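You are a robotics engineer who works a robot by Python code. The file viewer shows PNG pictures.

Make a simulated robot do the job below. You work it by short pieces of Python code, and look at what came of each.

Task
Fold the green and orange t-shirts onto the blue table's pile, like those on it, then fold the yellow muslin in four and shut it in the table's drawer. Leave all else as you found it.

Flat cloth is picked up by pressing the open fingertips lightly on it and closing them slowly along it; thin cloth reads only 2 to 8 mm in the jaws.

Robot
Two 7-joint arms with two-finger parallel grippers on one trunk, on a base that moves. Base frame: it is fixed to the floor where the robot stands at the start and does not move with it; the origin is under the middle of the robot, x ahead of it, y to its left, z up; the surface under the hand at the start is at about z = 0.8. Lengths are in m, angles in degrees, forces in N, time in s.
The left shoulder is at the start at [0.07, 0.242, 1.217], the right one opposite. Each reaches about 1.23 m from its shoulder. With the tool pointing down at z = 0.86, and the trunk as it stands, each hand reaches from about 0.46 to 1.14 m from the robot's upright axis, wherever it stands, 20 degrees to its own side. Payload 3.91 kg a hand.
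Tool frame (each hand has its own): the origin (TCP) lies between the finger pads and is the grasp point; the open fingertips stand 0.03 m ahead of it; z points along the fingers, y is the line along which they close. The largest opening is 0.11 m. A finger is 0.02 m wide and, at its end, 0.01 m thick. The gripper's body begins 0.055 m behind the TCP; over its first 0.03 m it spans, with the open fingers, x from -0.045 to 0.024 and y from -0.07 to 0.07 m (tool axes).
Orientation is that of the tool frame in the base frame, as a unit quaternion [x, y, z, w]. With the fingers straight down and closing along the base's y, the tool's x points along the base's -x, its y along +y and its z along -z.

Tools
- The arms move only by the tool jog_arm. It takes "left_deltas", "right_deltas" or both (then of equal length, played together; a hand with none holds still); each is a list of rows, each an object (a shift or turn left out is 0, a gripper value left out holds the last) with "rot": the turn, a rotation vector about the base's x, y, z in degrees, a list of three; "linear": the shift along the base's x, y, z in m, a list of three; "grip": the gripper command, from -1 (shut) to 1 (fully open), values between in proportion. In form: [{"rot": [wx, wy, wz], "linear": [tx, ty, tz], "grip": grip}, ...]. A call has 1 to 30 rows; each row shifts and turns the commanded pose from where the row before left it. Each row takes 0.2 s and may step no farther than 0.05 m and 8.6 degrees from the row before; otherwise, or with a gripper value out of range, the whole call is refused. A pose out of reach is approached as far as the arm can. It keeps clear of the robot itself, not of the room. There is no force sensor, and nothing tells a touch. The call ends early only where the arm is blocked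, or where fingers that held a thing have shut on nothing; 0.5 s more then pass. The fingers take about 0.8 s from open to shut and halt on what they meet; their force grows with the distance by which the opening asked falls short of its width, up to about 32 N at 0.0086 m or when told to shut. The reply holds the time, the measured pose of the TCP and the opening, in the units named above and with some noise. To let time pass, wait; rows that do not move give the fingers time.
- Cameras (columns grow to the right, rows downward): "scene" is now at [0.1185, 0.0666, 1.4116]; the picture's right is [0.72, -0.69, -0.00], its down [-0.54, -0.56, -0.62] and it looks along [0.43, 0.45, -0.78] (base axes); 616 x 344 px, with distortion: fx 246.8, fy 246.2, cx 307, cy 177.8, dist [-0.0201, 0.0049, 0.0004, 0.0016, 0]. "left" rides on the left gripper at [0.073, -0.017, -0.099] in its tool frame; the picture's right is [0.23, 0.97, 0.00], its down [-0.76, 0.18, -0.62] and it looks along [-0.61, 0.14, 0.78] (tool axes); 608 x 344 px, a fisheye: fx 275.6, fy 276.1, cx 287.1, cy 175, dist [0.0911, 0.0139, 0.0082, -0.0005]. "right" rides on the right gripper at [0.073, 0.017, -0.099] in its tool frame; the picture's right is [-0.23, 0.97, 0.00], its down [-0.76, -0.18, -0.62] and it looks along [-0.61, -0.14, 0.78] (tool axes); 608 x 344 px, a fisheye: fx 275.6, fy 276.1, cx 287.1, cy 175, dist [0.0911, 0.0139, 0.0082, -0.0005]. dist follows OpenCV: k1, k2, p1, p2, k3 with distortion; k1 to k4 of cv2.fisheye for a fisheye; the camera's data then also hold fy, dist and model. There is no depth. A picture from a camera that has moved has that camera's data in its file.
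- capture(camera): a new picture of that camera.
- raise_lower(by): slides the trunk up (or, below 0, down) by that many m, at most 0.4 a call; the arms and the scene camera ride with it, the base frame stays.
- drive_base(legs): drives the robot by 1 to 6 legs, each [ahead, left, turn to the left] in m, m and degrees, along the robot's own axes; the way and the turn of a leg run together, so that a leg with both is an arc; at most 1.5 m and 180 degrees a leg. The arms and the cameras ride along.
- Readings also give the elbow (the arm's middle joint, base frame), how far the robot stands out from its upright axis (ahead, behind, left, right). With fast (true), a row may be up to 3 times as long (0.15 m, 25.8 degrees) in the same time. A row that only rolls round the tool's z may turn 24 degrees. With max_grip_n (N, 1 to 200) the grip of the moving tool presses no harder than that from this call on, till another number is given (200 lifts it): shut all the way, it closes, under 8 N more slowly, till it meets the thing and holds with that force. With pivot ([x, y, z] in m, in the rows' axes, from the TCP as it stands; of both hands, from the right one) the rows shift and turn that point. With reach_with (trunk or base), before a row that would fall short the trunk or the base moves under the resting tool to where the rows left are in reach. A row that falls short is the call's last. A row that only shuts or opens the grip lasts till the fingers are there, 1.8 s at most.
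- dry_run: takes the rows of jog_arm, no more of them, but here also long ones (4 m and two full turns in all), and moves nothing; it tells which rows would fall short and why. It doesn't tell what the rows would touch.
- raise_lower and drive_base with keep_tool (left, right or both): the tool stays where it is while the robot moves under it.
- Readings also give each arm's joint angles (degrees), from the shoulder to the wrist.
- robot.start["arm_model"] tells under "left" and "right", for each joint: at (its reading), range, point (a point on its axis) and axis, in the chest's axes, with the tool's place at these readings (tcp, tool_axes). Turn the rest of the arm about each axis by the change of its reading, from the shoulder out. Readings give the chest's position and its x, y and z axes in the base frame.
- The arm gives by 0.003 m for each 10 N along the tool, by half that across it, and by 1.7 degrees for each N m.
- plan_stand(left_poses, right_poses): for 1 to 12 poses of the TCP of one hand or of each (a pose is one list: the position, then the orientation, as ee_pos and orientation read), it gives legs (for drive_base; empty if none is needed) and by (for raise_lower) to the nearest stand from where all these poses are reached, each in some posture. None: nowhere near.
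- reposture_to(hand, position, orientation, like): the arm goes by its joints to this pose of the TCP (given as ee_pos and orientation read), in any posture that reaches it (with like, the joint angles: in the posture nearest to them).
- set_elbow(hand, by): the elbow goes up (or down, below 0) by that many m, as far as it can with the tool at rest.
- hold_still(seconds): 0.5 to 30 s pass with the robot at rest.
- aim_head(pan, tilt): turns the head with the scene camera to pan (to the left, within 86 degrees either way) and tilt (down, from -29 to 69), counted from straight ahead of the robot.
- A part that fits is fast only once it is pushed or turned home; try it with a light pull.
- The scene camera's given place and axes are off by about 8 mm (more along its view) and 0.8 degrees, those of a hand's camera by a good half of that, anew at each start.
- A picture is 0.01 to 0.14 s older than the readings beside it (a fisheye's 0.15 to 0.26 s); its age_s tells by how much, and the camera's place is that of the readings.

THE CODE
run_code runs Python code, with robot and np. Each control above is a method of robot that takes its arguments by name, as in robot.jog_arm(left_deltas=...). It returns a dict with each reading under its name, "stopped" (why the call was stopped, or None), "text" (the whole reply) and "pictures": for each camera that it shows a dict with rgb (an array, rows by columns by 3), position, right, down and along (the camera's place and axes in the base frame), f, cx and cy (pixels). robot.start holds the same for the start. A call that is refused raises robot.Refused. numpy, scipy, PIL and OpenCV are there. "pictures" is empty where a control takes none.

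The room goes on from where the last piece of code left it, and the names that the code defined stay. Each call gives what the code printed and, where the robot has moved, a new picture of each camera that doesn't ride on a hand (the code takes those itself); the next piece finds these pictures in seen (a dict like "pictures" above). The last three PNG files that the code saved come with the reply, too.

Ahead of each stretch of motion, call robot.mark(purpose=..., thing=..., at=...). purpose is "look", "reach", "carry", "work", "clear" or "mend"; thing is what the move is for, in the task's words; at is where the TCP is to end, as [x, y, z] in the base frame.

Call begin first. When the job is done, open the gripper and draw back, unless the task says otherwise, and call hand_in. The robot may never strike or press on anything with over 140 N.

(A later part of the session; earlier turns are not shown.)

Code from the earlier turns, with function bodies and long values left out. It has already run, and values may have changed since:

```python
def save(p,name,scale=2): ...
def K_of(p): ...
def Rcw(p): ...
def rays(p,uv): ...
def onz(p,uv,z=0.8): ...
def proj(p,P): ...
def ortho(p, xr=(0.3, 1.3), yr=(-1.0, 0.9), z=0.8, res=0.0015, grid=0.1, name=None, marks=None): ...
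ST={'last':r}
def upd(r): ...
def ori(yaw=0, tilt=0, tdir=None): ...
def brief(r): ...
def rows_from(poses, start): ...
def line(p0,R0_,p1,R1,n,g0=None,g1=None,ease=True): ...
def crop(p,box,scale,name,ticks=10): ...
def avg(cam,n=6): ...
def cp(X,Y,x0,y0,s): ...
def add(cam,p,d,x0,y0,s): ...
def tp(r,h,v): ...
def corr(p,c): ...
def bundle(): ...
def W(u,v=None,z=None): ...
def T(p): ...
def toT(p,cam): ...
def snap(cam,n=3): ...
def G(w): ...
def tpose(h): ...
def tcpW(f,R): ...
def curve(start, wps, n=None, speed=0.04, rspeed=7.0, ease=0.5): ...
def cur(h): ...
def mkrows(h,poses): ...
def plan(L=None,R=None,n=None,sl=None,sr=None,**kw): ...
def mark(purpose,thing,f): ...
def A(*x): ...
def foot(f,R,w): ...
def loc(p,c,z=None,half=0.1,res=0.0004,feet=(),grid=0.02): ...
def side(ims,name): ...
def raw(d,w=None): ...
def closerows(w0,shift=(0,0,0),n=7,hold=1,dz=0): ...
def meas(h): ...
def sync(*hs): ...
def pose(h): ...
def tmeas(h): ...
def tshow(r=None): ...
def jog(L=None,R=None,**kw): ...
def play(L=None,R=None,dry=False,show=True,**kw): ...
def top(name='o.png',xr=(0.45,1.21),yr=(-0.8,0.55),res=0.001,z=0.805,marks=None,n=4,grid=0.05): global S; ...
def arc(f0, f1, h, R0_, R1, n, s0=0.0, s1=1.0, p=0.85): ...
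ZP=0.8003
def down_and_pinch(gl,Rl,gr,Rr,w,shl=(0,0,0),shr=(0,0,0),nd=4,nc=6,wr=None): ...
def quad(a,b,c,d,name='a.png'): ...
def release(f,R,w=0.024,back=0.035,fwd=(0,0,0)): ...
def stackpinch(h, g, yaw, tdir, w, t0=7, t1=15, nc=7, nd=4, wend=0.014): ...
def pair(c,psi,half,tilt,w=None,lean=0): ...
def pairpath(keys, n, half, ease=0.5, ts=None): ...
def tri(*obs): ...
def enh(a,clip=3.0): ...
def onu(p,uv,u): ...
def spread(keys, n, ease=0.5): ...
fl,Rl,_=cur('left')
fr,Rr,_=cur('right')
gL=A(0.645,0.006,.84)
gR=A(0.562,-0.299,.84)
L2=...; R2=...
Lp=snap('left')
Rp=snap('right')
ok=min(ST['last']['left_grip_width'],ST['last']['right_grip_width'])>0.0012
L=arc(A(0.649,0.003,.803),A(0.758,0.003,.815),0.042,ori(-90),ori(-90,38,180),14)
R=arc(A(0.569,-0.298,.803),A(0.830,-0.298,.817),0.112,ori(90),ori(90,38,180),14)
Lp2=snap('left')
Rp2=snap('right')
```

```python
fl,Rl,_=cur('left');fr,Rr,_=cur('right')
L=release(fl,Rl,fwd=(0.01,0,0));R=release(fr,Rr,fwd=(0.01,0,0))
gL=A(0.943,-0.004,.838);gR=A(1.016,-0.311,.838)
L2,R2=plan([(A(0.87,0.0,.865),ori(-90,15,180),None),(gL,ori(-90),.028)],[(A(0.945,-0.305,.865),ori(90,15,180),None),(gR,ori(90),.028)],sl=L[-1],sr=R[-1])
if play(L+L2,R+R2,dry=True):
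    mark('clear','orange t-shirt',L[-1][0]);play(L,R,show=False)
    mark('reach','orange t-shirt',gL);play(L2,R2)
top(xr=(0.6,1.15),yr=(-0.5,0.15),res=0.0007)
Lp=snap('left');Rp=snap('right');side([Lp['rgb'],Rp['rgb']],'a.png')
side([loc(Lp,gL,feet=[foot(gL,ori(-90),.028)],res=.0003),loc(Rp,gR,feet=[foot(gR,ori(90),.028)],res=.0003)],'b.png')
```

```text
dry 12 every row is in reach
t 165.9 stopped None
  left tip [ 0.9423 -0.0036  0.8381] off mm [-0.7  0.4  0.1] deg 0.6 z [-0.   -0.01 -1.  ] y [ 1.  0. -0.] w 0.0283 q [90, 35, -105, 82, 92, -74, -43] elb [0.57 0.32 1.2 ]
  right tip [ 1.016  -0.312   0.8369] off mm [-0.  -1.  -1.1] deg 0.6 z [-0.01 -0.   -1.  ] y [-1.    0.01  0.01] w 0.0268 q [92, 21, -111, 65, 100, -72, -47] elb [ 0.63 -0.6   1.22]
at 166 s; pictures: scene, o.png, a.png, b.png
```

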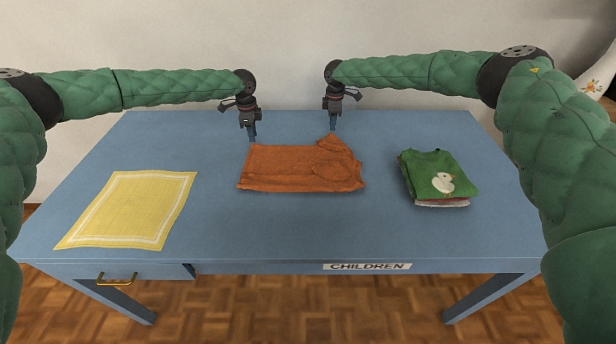

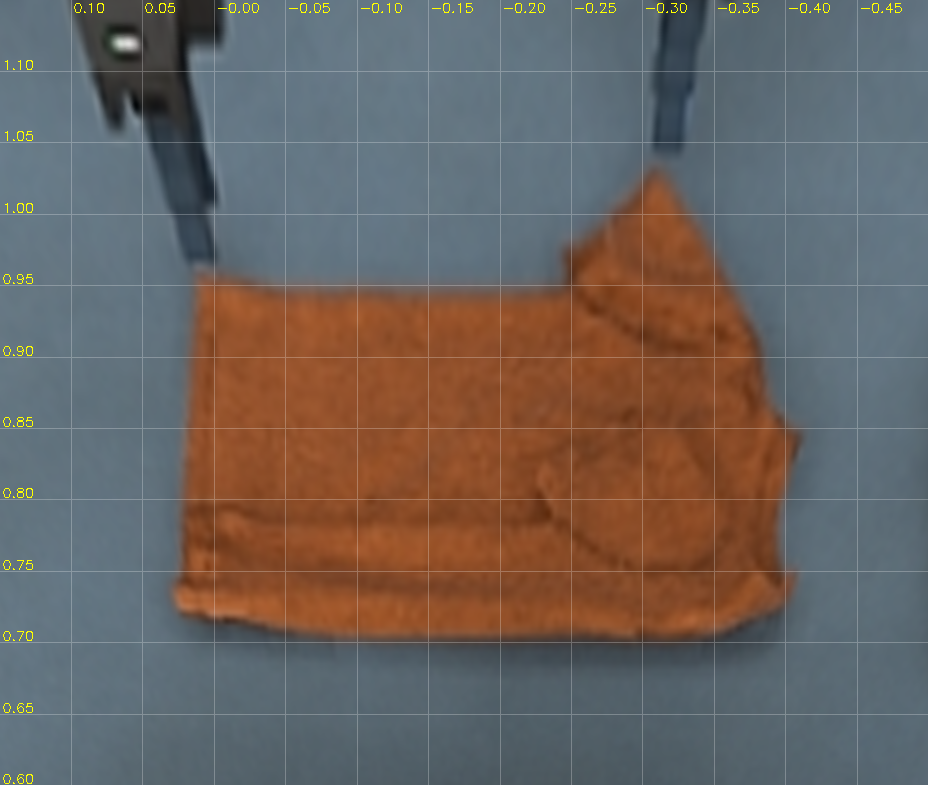

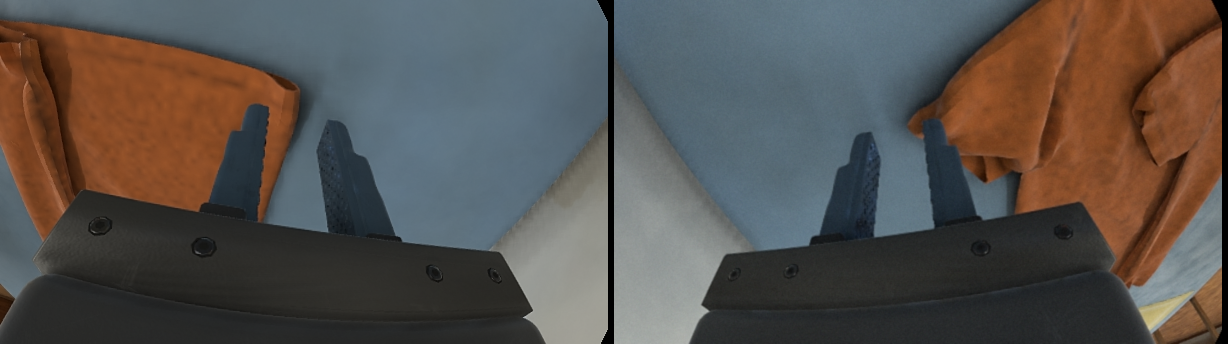

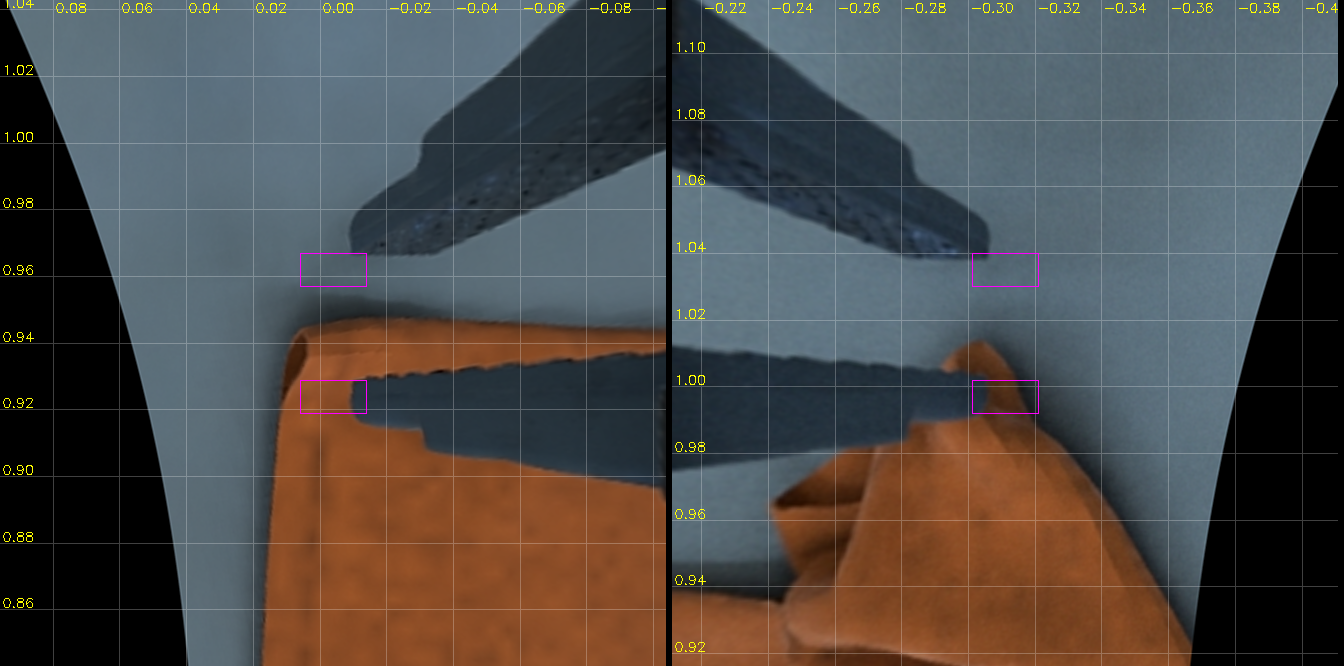

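```python
L,R=down_and_pinch(A(0.936,-0.006,ZP),ori(-90),A(1.001,-0.302,ZP+.0005),ori(90),0.028,(-0.011,0,0),(-0.012,0,0),nc=5,wr=0.032)
mark('reach','orange t-shirt',L[-1][0]);play(L,R)
Lp=snap('left');Rp=snap('right')
ok=min(ST['last']['left_grip_width'],ST['last']['right_grip_width'])>0.0012
L=arc(A(0.925,-0.006,.803),A(0.843,-0.005,.815),0.033,ori(-90),ori(-90,40,0),14)
R=arc(A(0.989,-0.302,.803),A(0.768,-0.302,.823),0.102,ori(90),ori(90,40,0),14)
if ok and play(L,R,dry=True):
    mark('work','orange t-shirt',L[-1][0]);play(L,R)
top(xr=(0.6,1.15),yr=(-0.5,0.15),res=0.0007)
Lp2=snap('left');Rp2=snap('right')
quad(Lp,Rp,Lp2,Rp2)
side([loc(Lp2,(0.8,-0.03),z=.81,res=.0004,half=.12),loc(Rp2,(0.8,-0.32),z=.812,res=.0004,half=.12)],'b.png')
```

```text
t 168.4 stopped None
  left tip [ 0.9259 -0.0061  0.8028] off mm [ 0.9 -0.1  2.5] deg 0.6 z [ 0.   -0.01 -1.  ] y [1. 0. 0.] w 0.0025 q [87, 35, -105, 83, 89, -72, -41] elb [0.57 0.33 1.18]
  right tip [ 0.9906 -0.3025  0.8025] off mm [ 1.6 -0.5  1.7] deg 0.5 z [-0.01 -0.   -1.  ] y [-1.    0.01  0.01] w 0.0025 q [90, 22, -112, 69, 98, -69, -44] elb [ 0.62 -0.61  1.2 ]
dry 14 every row is in reach
t 172.4 stopped None
  left tip [ 0.8425 -0.0041  0.8137] off mm [-0.5  0.9 -1.3] deg 0.6 z [ 0.64 -0.01 -0.77] y [0.77 0.01 0.64] w 0.0025 q [85, 48, -110, 114, 33, -61, -1] elb [0.5  0.42 1.17]
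  right tip [ 0.7684 -0.3028  0.8214] off mm [ 0.4 -0.8 -1.6] deg 0.6 z [ 0.64 -0.01 -0.77] y [-0.77  0.   -0.64] w 0.0025 q [95, 36, -123, 122, 33, -68, 17] elb [ 0.56 -0.74  1.24]
at 172 s; pictures: scene, o.png, a.png, b.png
```

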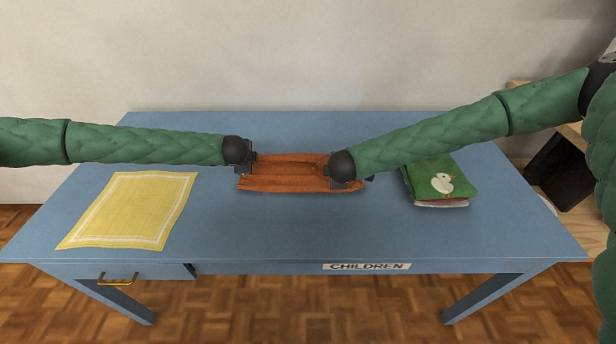

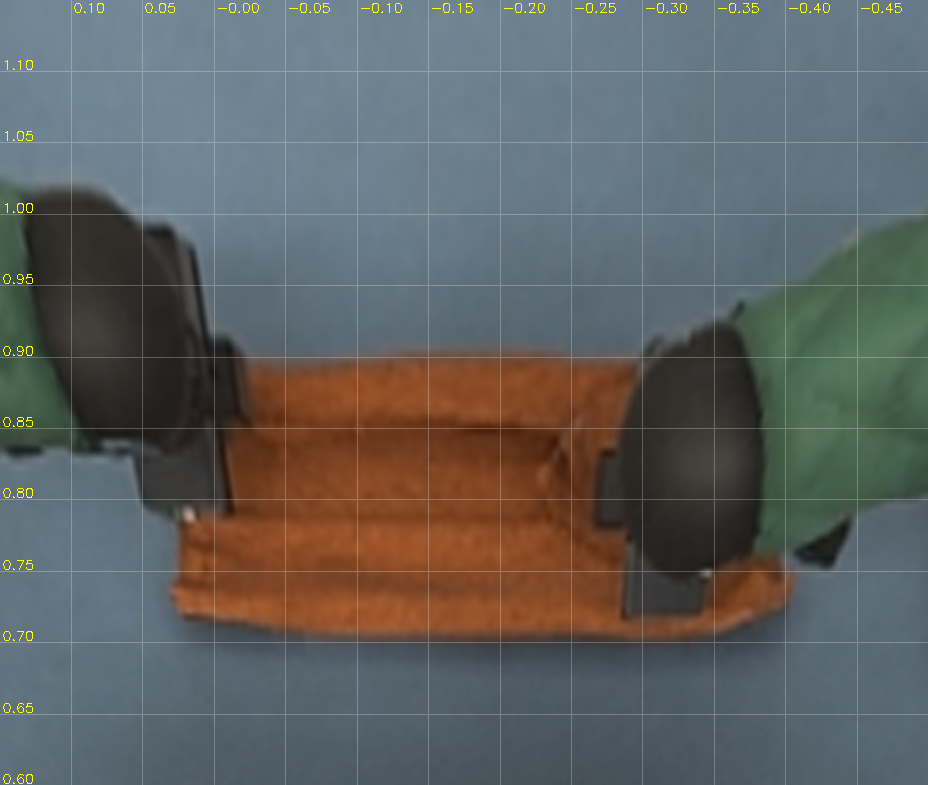

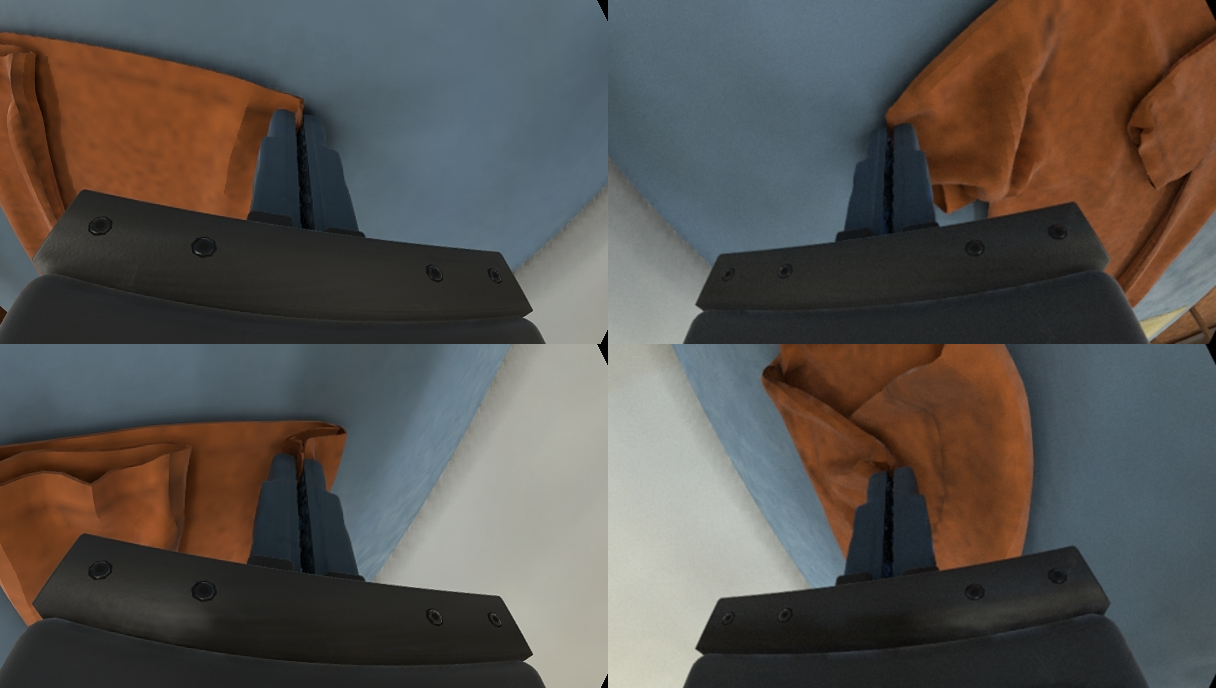

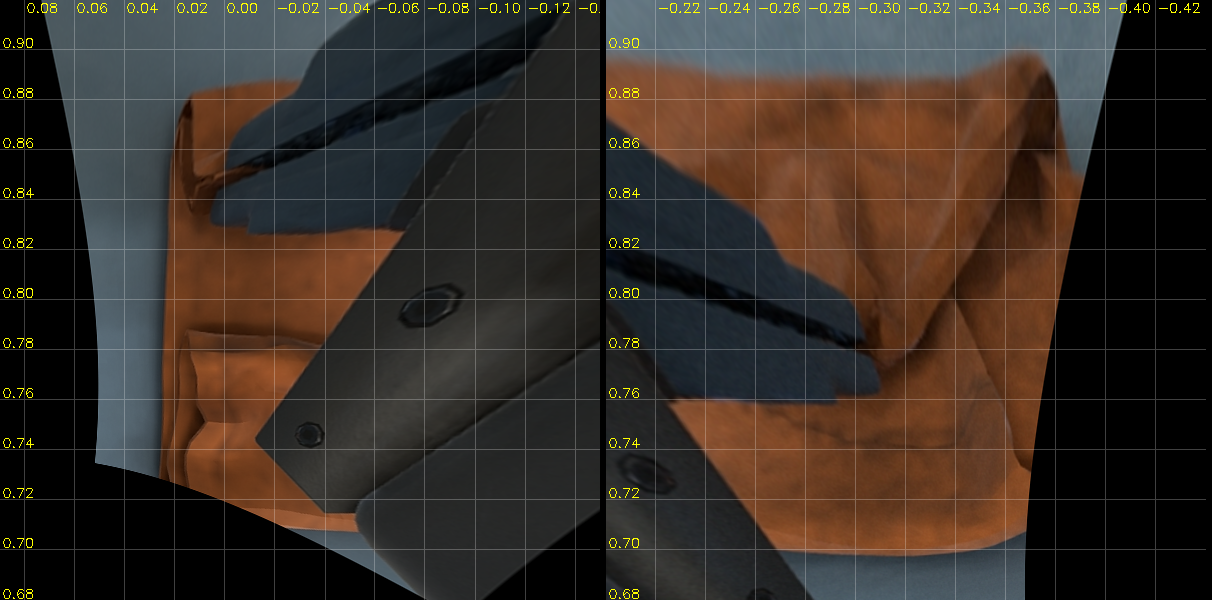

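```python
fl,Rl,_=cur('left');fr,Rr,_=cur('right')
d=A(-0.009,0,0)
L=[(fl,Rl,None)]+release(fl,Rl,fwd=(-0.008,0,0));R=[(fr+d,Rr,None)]+release(fr+d,Rr,fwd=(-0.008,0,0))
gL=A(0.716,-0.37,.85);gR=A(0.866,-0.37,.85)
L2,R2=plan([(A(0.74,-0.12,.89),ori(-50,15,0),None),(gL,ori(0),.044)],[(A(0.80,-0.36,.895),ori(130,15,0),None),(gR,ori(180),.044)],sl=L[-1],sr=R[-1],rspeed=8)
if play(L+L2,R+R2,dry=True):
    mark('clear','orange t-shirt',L[-1][0]);play(L,R,show=False)
    mark('reach','orange t-shirt',gL);play(L2,R2)
top(xr=(0.6,1.15),yr=(-0.5,0.15),res=0.0007)
Lp=snap('left');Rp=snap('right');side([Lp['rgb'],Rp['rgb']],'a.png')
side([loc(Lp,gL,z=.81,feet=[foot(gL,ori(0),.044)],res=.0003),loc(Rp,gR,z=.81,feet=[foot(gR,ori(180),.044)],res=.0003)],'b.png')
```

```text
dry 21 every row is in reach
t 178.8 stopped None
  left tip [ 0.7164 -0.3688  0.8493] off mm [ 0.4  1.2 -0.7] deg 0.4 z [ 0.01 -0.   -1.  ] y [-0.  1. -0.] w 0.0445 q [78, 13, -91, 99, 76, -88, 86] elb [0.63 0.13 1.1 ]
  right tip [ 0.8658 -0.3703  0.8488] off mm [-0.2 -0.3 -1.2] deg 0.4 z [-0. -0. -1.] y [-0.01 -1.    0.  ] w 0.0445 q [101, 35, -121, 94, 97, -65, -124] elb [ 0.57 -0.72  1.28]
at 179 s; pictures: scene, o.png, a.png, b.png
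```

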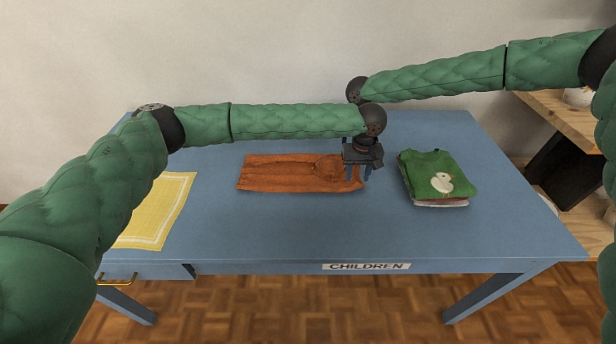

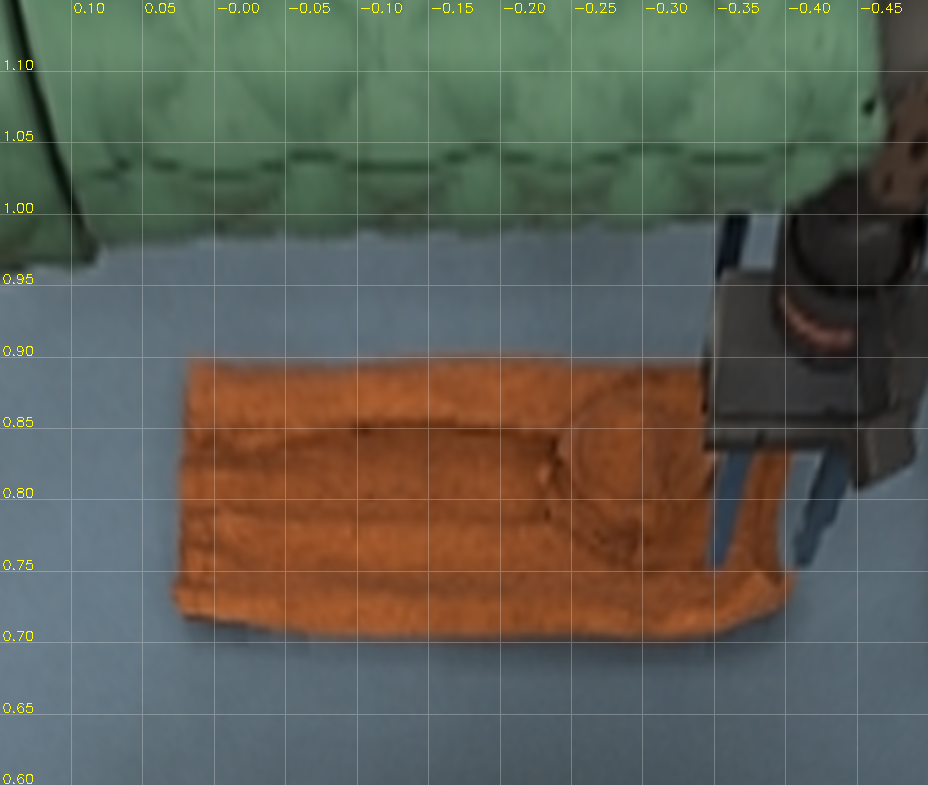

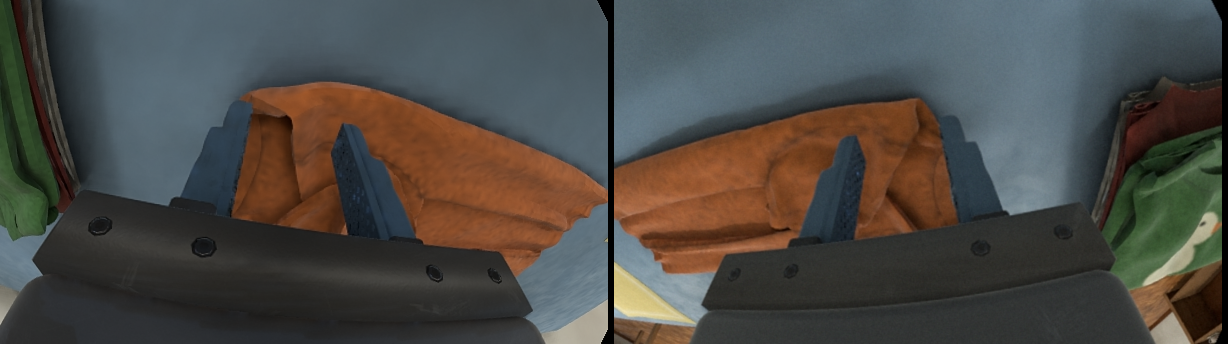

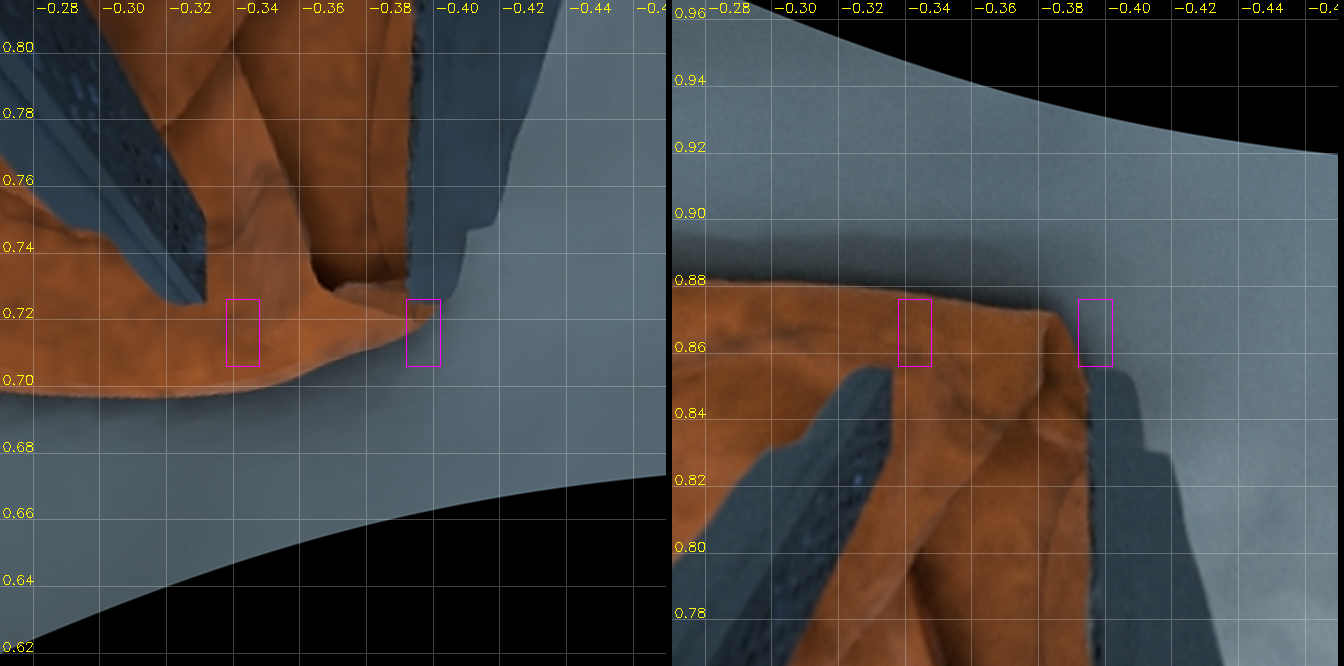

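```python
L,_=down_and_pinch(A(0.722,-0.380,.8015),ori(0,4,90),None,None,0.05,(0,0.020,0),nc=7)
_,R=down_and_pinch(None,None,A(0.862,-0.378,.8015),ori(180,4,90),0.044,shr=(0,0.018,0),nc=7)
L2=arc(A(0.722,-0.360,.804),A(0.727,-0.006,.826),0.145,ori(0,4,90),ori(0,35,-90),18)
R2=arc(A(0.862,-0.360,.804),A(0.867,-0.009,.826),0.145,ori(180,4,90),ori(180,35,-90),18)
if play(L,R,dry=True):
    mark('reach','orange t-shirt',L[-1][0]);play(L,R)
    Lp=snap('left');Rp=snap('right')
    ok=min(ST['last']['left_grip_width'],ST['last']['right_grip_width'])>0.0028
    if ok and play(L2,R2,dry=True):
        mark('work','orange t-shirt',L2[-1][0]);play(L2,R2)
    Lp2=snap('left');Rp2=snap('right');quad(Lp,Rp,Lp2,Rp2)
    top(xr=(0.65,0.97),yr=(-0.3,0.12),res=0.0005,z=.815)
    side([loc(Lp2,(0.75,-.03),z=.805,res=.0003),loc(Rp2,(0.84,-.03),z=.805,res=.0003)],'b.png')
```

```text
dry 14 every row is in reach
t 181.6 stopped None
  left tip [ 0.7226 -0.3599  0.804 ] off mm [0.6 0.1 2.5] deg 0.8 z [ 0.01  0.07 -1.  ] y [-0.01  1.    0.07] w 0.0087 q [76, 12, -94, 96, 74, -88, 85] elb [0.63 0.12 1.09]
  right tip [ 0.8624 -0.3612  0.8037] off mm [ 0.4 -1.2  2.2] deg 0.4 z [-0.    0.07 -1.  ] y [-0.01 -1.   -0.07] w 0.0078 q [97, 35, -121, 93, 97, -60, -125] elb [ 0.57 -0.72  1.26]
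dry 18 every row is in reach
t 186.3 stopped None
  left tip [ 0.7272 -0.0038  0.8251] off mm [ 0.2  2.2 -0.9] deg 0.6 z [ 0.01 -0.57 -0.82] y [-0.01  0.82 -0.57] w 0.0046 q [61, 59, -76, 112, 95, -58, 45] elb [0.38 0.49 1.07]
  right tip [ 0.8671 -0.0086  0.8251] off mm [ 0.1  0.4 -0.9] deg 0.2 z [ 0.   -0.57 -0.82] y [-0.   -0.82  0.57] w 0.004 q [92, -13, -122, 57, 96, -96, -113] elb [ 0.63 -0.29  1.22]
at 186 s; pictures: scene, a.png, o.png, b.png
```

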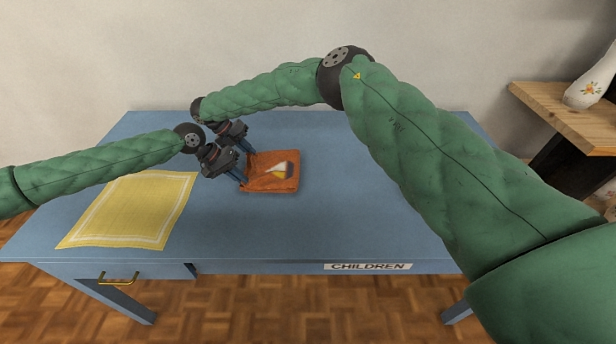

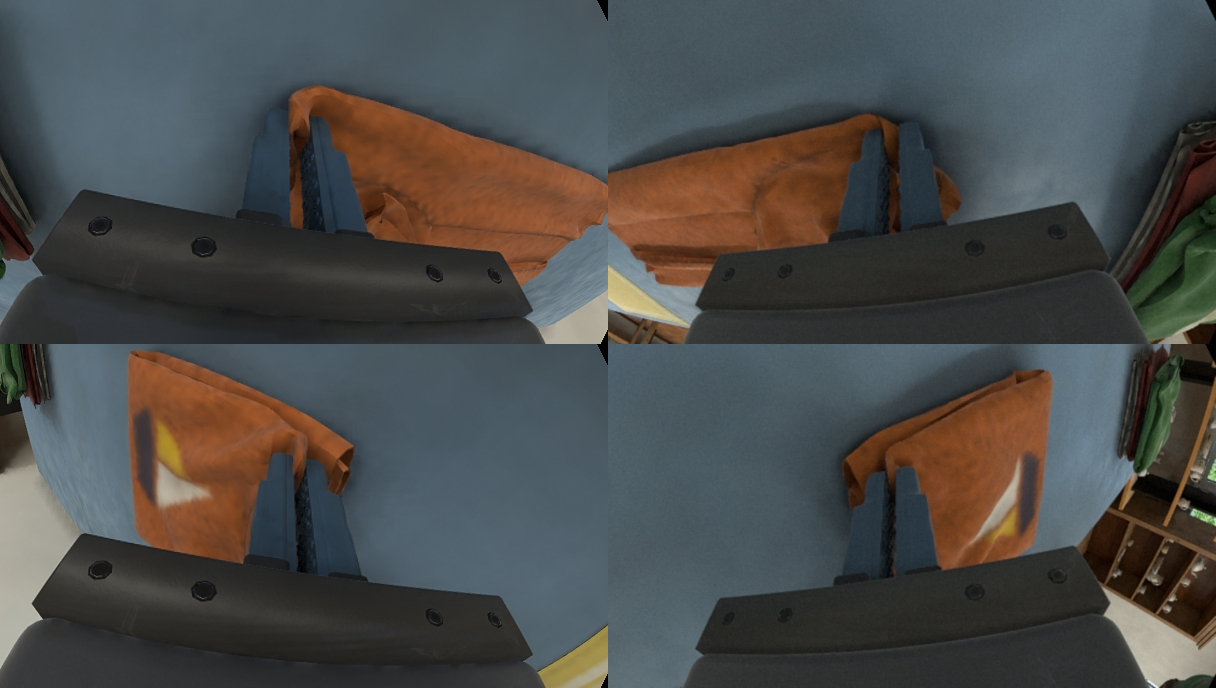

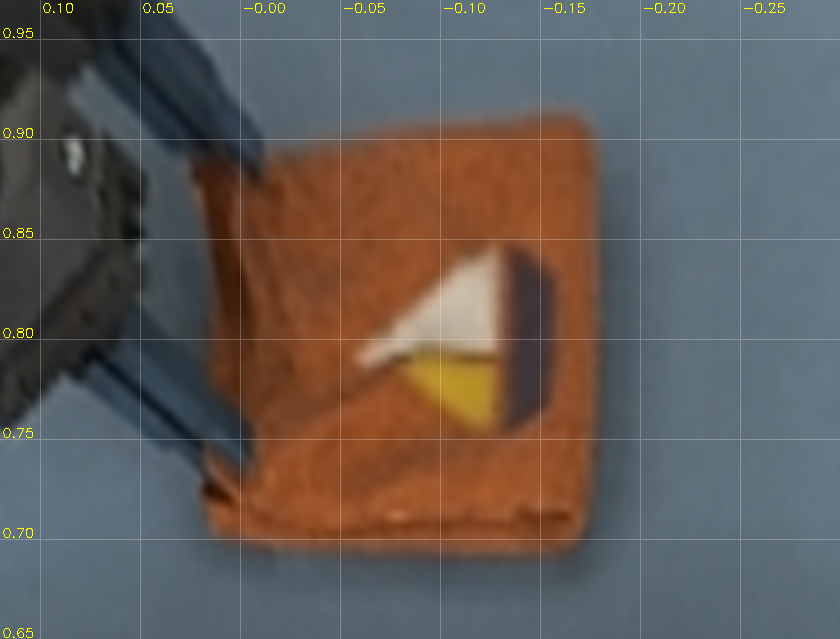

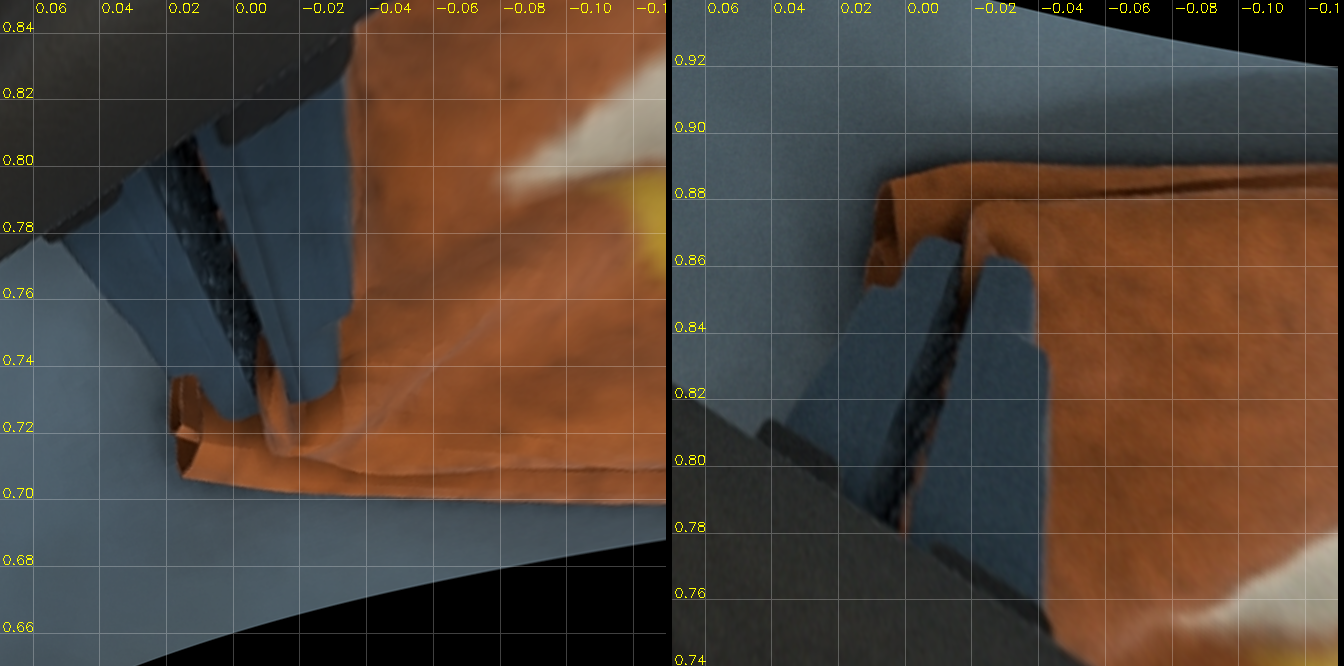

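```python
fl,Rl,_=cur('left');fr,Rr,_=cur('right')
d=A(0,-0.001,-0.005)
L=[(fl+d,Rl,None)]+release(fl+d,Rl,w=.026,fwd=(0,0.012,0));R=[(fr+d,Rr,None)]+release(fr+d,Rr,w=.026,fwd=(0,0.012,0))
gL=A(0.725,0.045,.862);gR=A(0.867,0.042,.862)
L2,R2=plan([(gL,ori(0,5,-90),.055)],[(gR,ori(180,5,-90),.055)],sl=L[-1],sr=R[-1],rspeed=8)
if play(L+L2,R+R2,dry=True):
    mark('clear','orange t-shirt',gL);play(L+L2,R+R2)
S=snap('scene',8);crop(S,(205,115,325,205),9,'c.png')
Lp=snap('left');Rp=snap('right');side([Lp['rgb'],Rp['rgb']],'a.png')
side([loc(Lp,(0.76,-.02),z=.812,res=.0003),loc(Rp,(0.84,-.02),z=.812,res=.0003)],'b.png')
```

```text
dry 11 every row is in reach
t 189.6 stopped None
  left tip [0.7255 0.045  0.861 ] off mm [ 0.5  0.  -1. ] deg 0.8 z [ 0.01 -0.09 -1.  ] y [-0.01  1.   -0.09] w 0.055 q [72, 56, -83, 116, 79, -83, 60] elb [0.43 0.47 1.12]
  right tip [0.8668 0.04   0.8614] off mm [-0.2 -2.  -0.6] deg 0.4 z [ 0.   -0.09 -1.  ] y [-0.   -1.    0.09] w 0.0554 q [93, -3, -110, 68, 98, -77, -110] elb [ 0.65 -0.38  1.23]
at 190 s; pictures: scene, c.png, a.png, b.png
```

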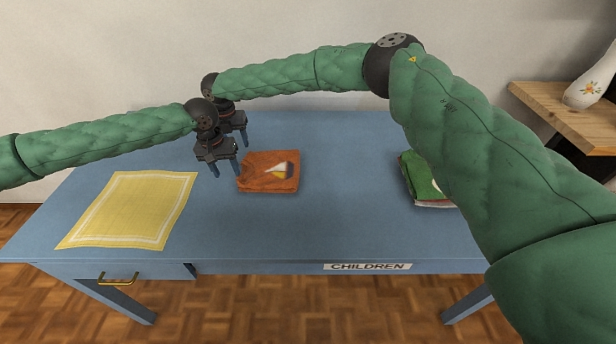

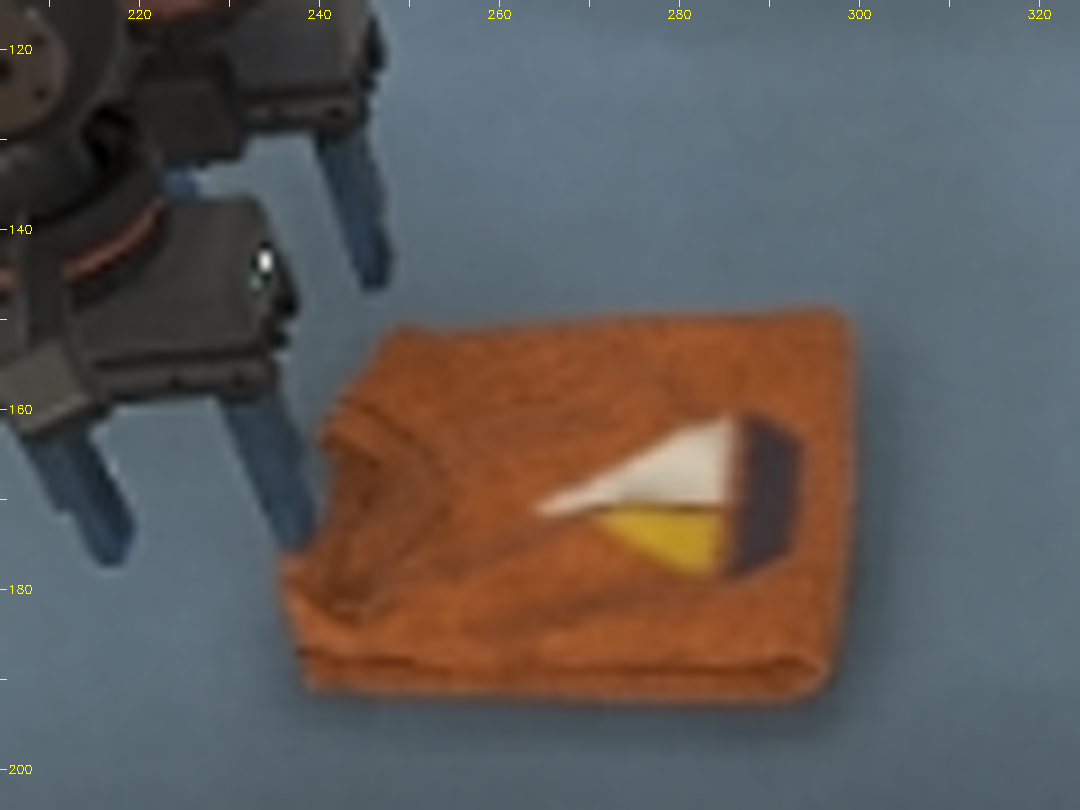

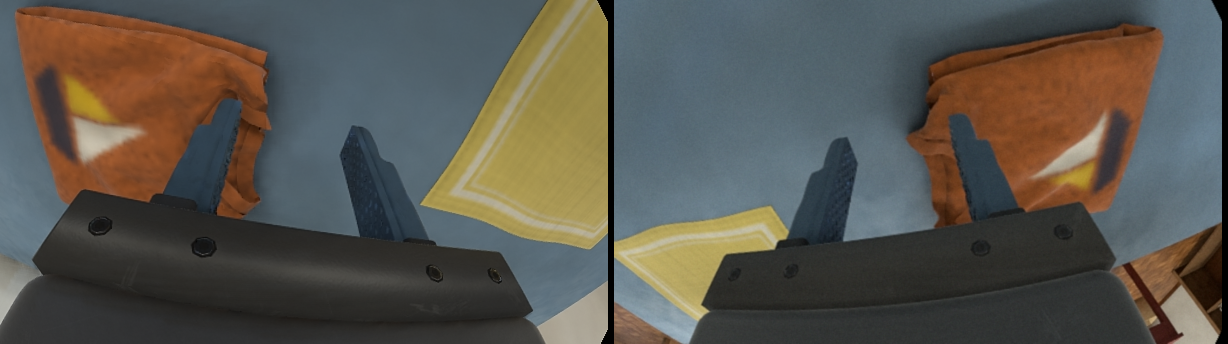

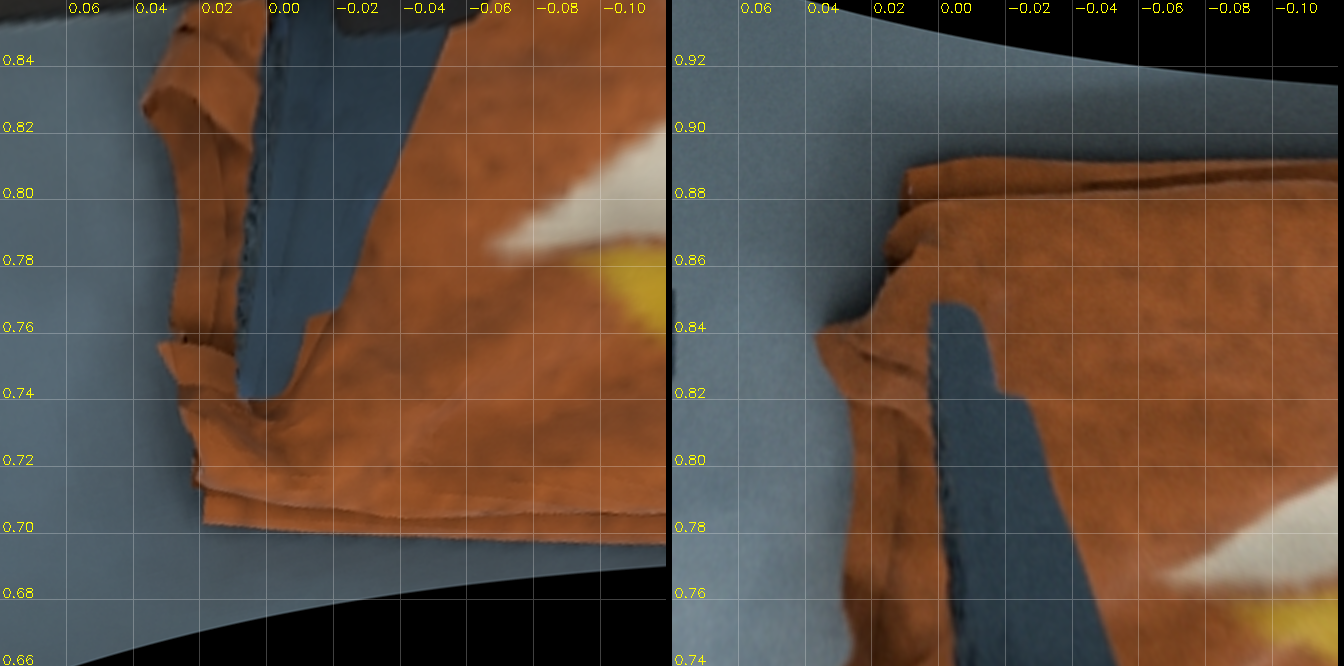

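```python
L=stackpinch('left',A(0.726,0.006,.8028),-3,-93,0.048,nd=5);R=stackpinch('right',A(0.868,-0.002,.8028),177,-93,0.048,nd=5)
if play(L,R,dry=True):
    mark('reach','orange t-shirt',L[-1][0]);play(L,R)
    Lp=snap('left');Rp=snap('right')
    L,R=plan([(L[-1][0]+[0,-0.004,0.06],ori(-3,20,-93),None)],[(R[-1][0]+[0,-0.004,0.06],ori(177,20,-93),None)],n=4)
    mark('carry','orange t-shirt',A(0.81,-0.55,0.88));play(L,R)
    Lp2=snap('left');Rp2=snap('right');quad(Lp,Rp,Lp2,Rp2)
    S=snap('scene',8);crop(S,(205,105,325,205),9,'c.png')
```

```text
dry 15 every row is in reach
t 192.7 stopped None
  left tip [ 0.7256 -0.0099  0.8064] off mm [0.5 0.2 3.6] deg 0.6 z [-0.   -0.26 -0.96] y [ 0.05  0.96 -0.26] w 0.0076 q [66, 53, -82, 113, 80, -72, 55] elb [0.44 0.45 1.08]
  right tip [ 0.8678 -0.0193  0.8059] off mm [ 0.6 -1.1  3.1] deg 0.8 z [-0.01 -0.27 -0.96] y [-0.06 -0.96  0.27] w 0.007 q [91, -3, -115, 67, 96, -82, -108] elb [ 0.65 -0.38  1.21]
t 195.8 stopped None
  left tip [ 0.7249 -0.0127  0.8616] off mm [-0.3  1.5 -1.2] deg 0.5 z [-0.01 -0.34 -0.94] y [ 0.05  0.94 -0.34] w 0.0065 q [67, 55, -78, 115, 86, -72, 54] elb [0.43 0.47 1.09]
  right tip [ 0.8666 -0.0231  0.862 ] off mm [-0.6 -0.9 -0.8] deg 0.4 z [-0.01 -0.34 -0.94] y [-0.05 -0.94  0.34] w 0.0061 q [95, -4, -115, 68, 98, -87, -108] elb [ 0.65 -0.37  1.25]
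at 196 s; pictures: scene, a.png, c.png
```

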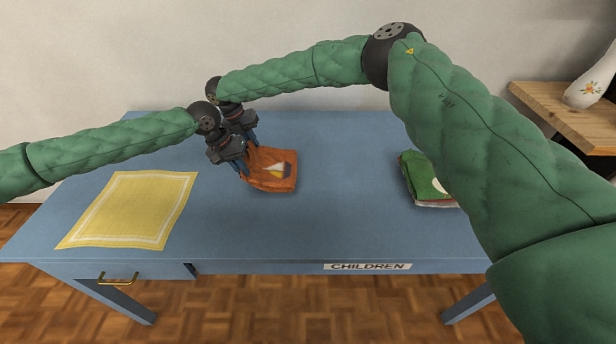

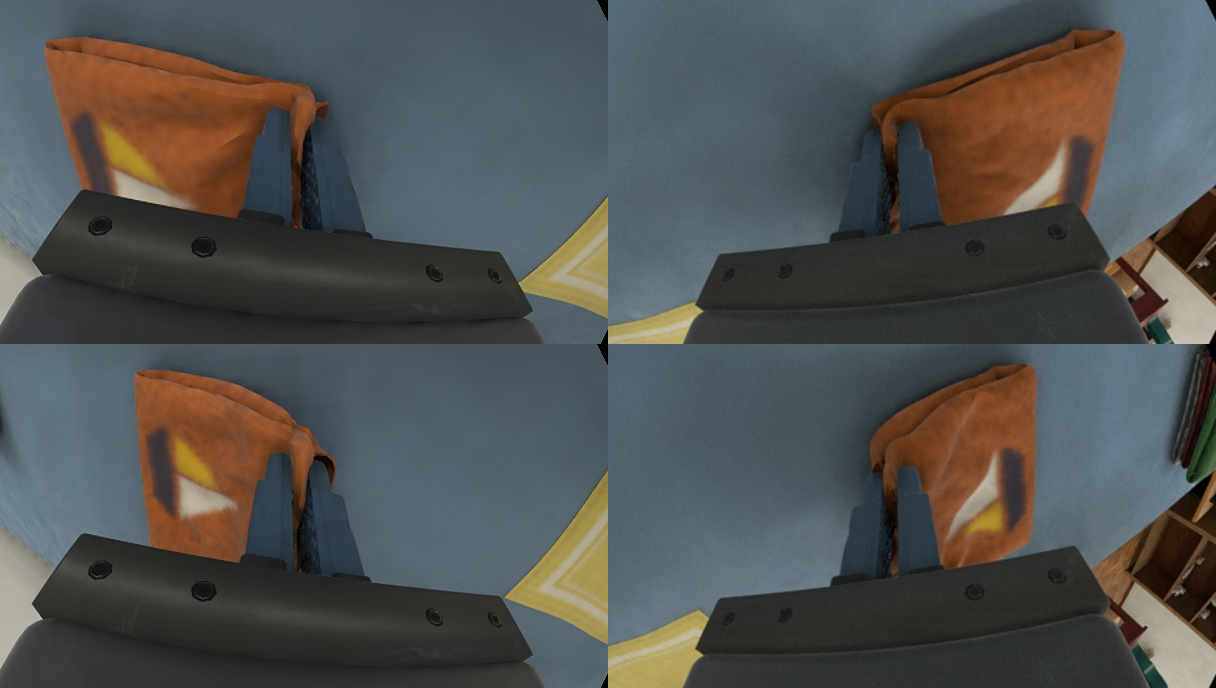

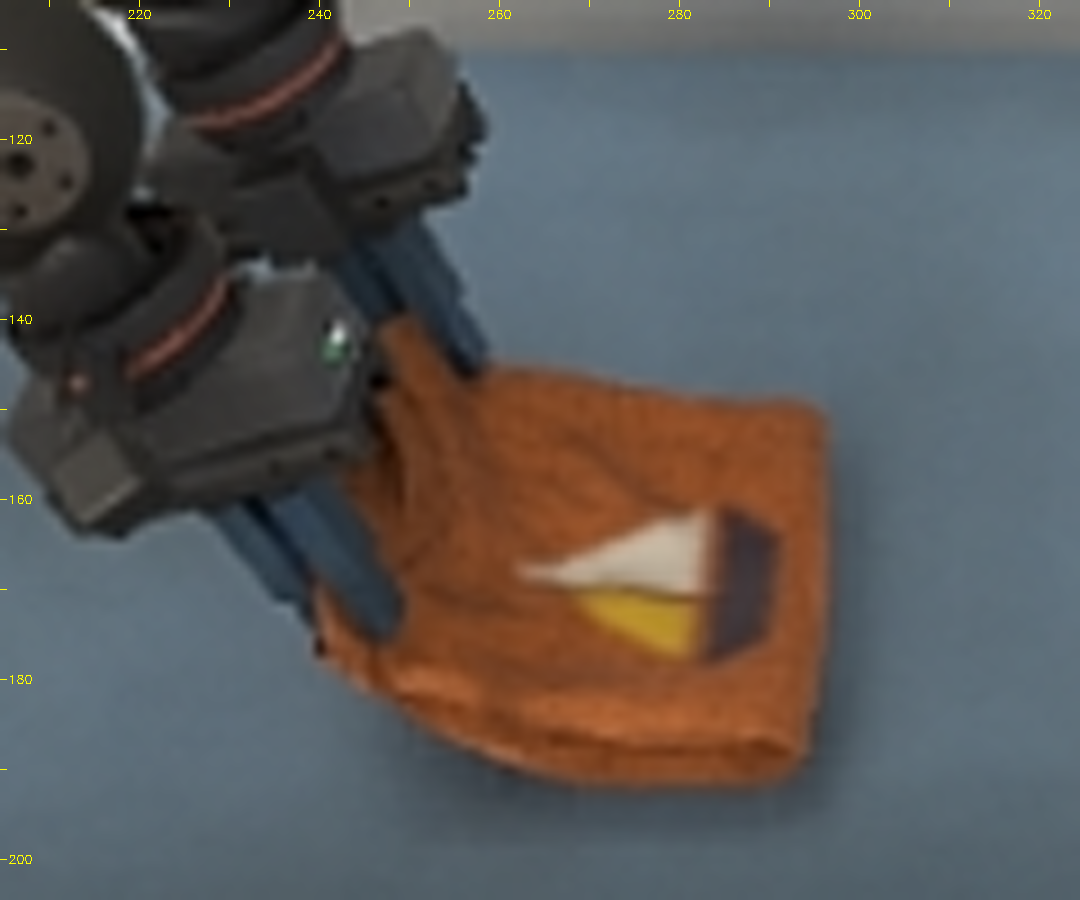

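```python
fl,_,_=cur('left');fr,_,_=cur('right');c=(fl+fr)/2;half=np.linalg.norm(fl-fr)/2;print(c,half)
keys=[(*c,86.5,20),(0.79,-0.05,0.97,78,20),(0.74,-0.22,1.065,45,20),(0.68,-0.45,1.08,12,16),(0.66,-0.622,1.08,2,15)]
L,R=pairpath(keys,26,half)
if play(L,R,dry=True):
    play(L[:11],R[:11])
    S=snap('scene',2);crop(S,(180,40,400,220),5,'c.png')
    Lp=snap('left',2);Rp=snap('right',2);side([Lp['rgb'],Rp['rgb']],'a.png')
```

```text
[ 0.79615477 -0.01812787  0.8628    ] 0.07111258679024417
dry 26 every row is in reach
t 199.7 stopped None
  left tip [ 0.6917 -0.1517  1.0609] off mm [-0.9  0.6 -0.4] deg 0.5 z [-0.22 -0.26 -0.94] y [ 0.62  0.71 -0.35] w 0.0065 q [81, 39, -73, 113, 105, -92, 34] elb [0.55 0.36 1.16]
  right tip [ 0.7987 -0.2494  1.0607] off mm [-0.4 -2.8 -0.5] deg 0.8 z [-0.23 -0.27 -0.94] y [-0.62 -0.7   0.35] w 0.006 q [111, 22, -112, 93, 114, -96, -74] elb [ 0.59 -0.62  1.38]
at 201 s; pictures: scene, c.png, a.png
```

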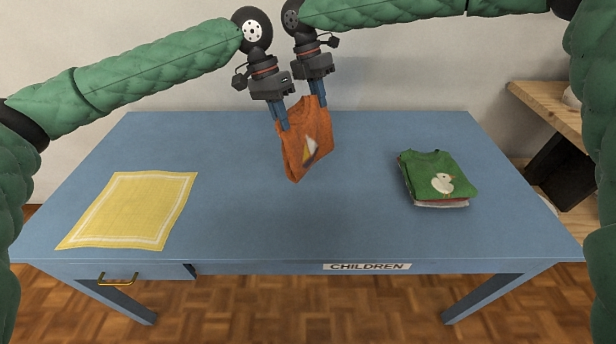

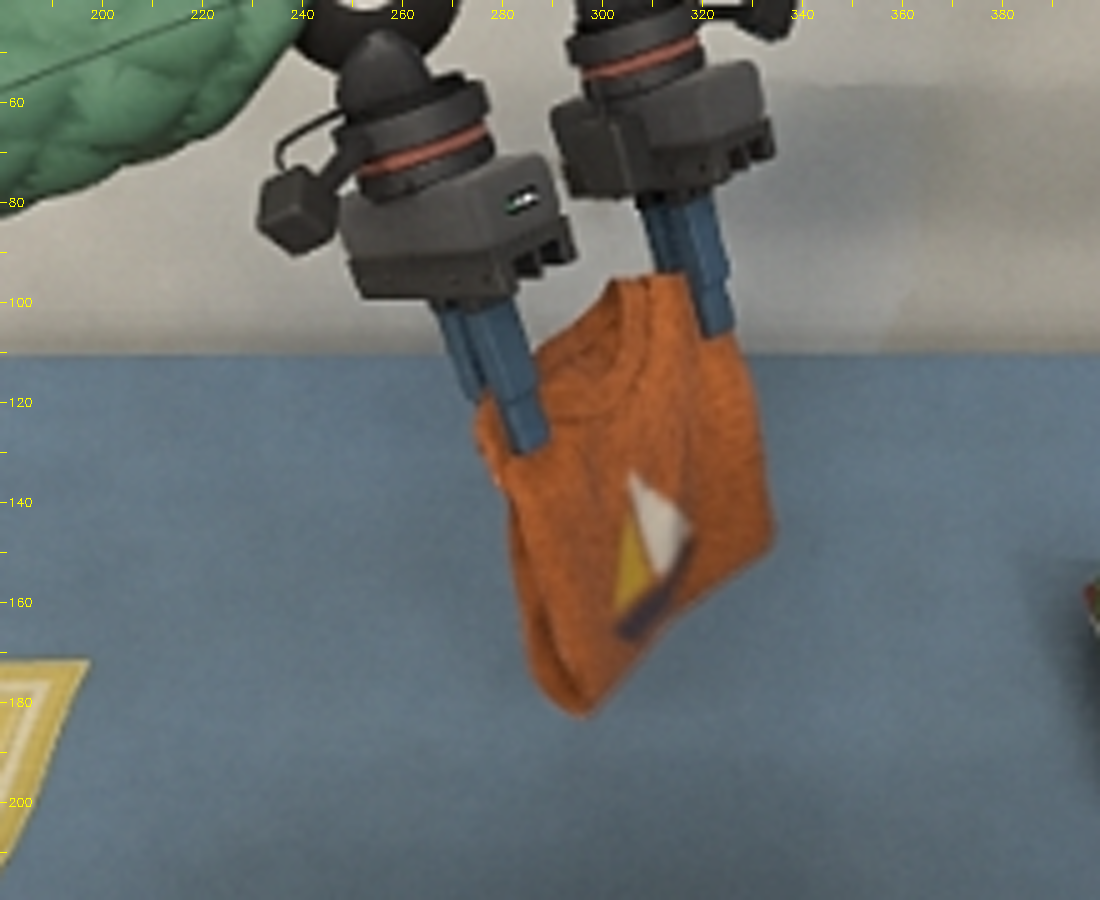

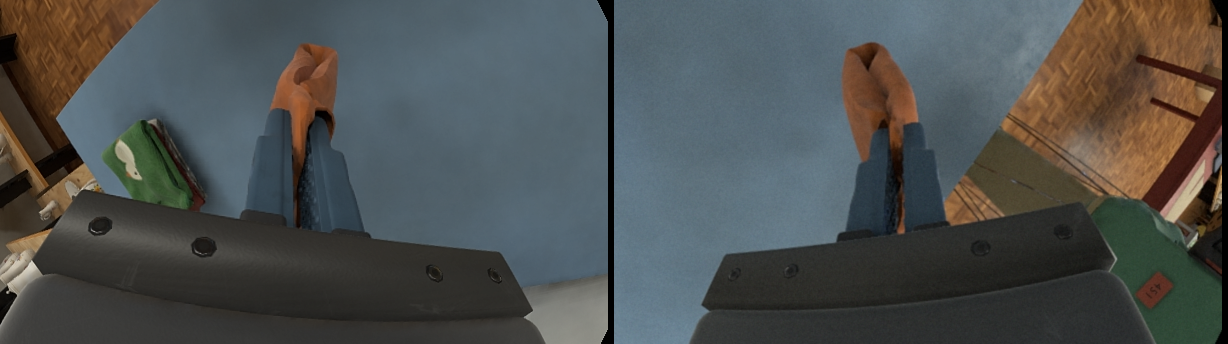

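```python
play(L[11:],R[11:])
S=snap('scene',3);S=snap('scene',5);crop(S,(360,40,540,220),5,'c.png')
Lp=snap('left');Rp=snap('right');side([Lp['rgb'],Rp['rgb']],'a.png')
side([loc(Lp,(0.74,-.62),z=.86,res=.0005,half=.16),loc(Rp,(0.74,-.62),z=.86,res=.0005,half=.16)],'b.png')
```

```text
t 205.4 stopped None
  left tip [ 0.6565 -0.5506  1.0785] off mm [-1.   0.4 -1.5] deg 0.6 z [-0.26 -0.01 -0.97] y [ 0.96  0.04 -0.26] w 0.0065 q [88, -6, -78, 82, 101, -100, 3] elb [ 0.64 -0.05  1.2 ]
  right tip [ 0.6623 -0.6951  1.0787] off mm [-0.1 -2.1 -1.3] deg 0.5 z [-0.26 -0.02 -0.96] y [-0.96 -0.03  0.26] w 0.006 q [125, 72, -122, 111, 108, -101, -55] elb [ 0.28 -0.95  1.31]
at 206 s; pictures: scene, c.png, a.png, b.png
```

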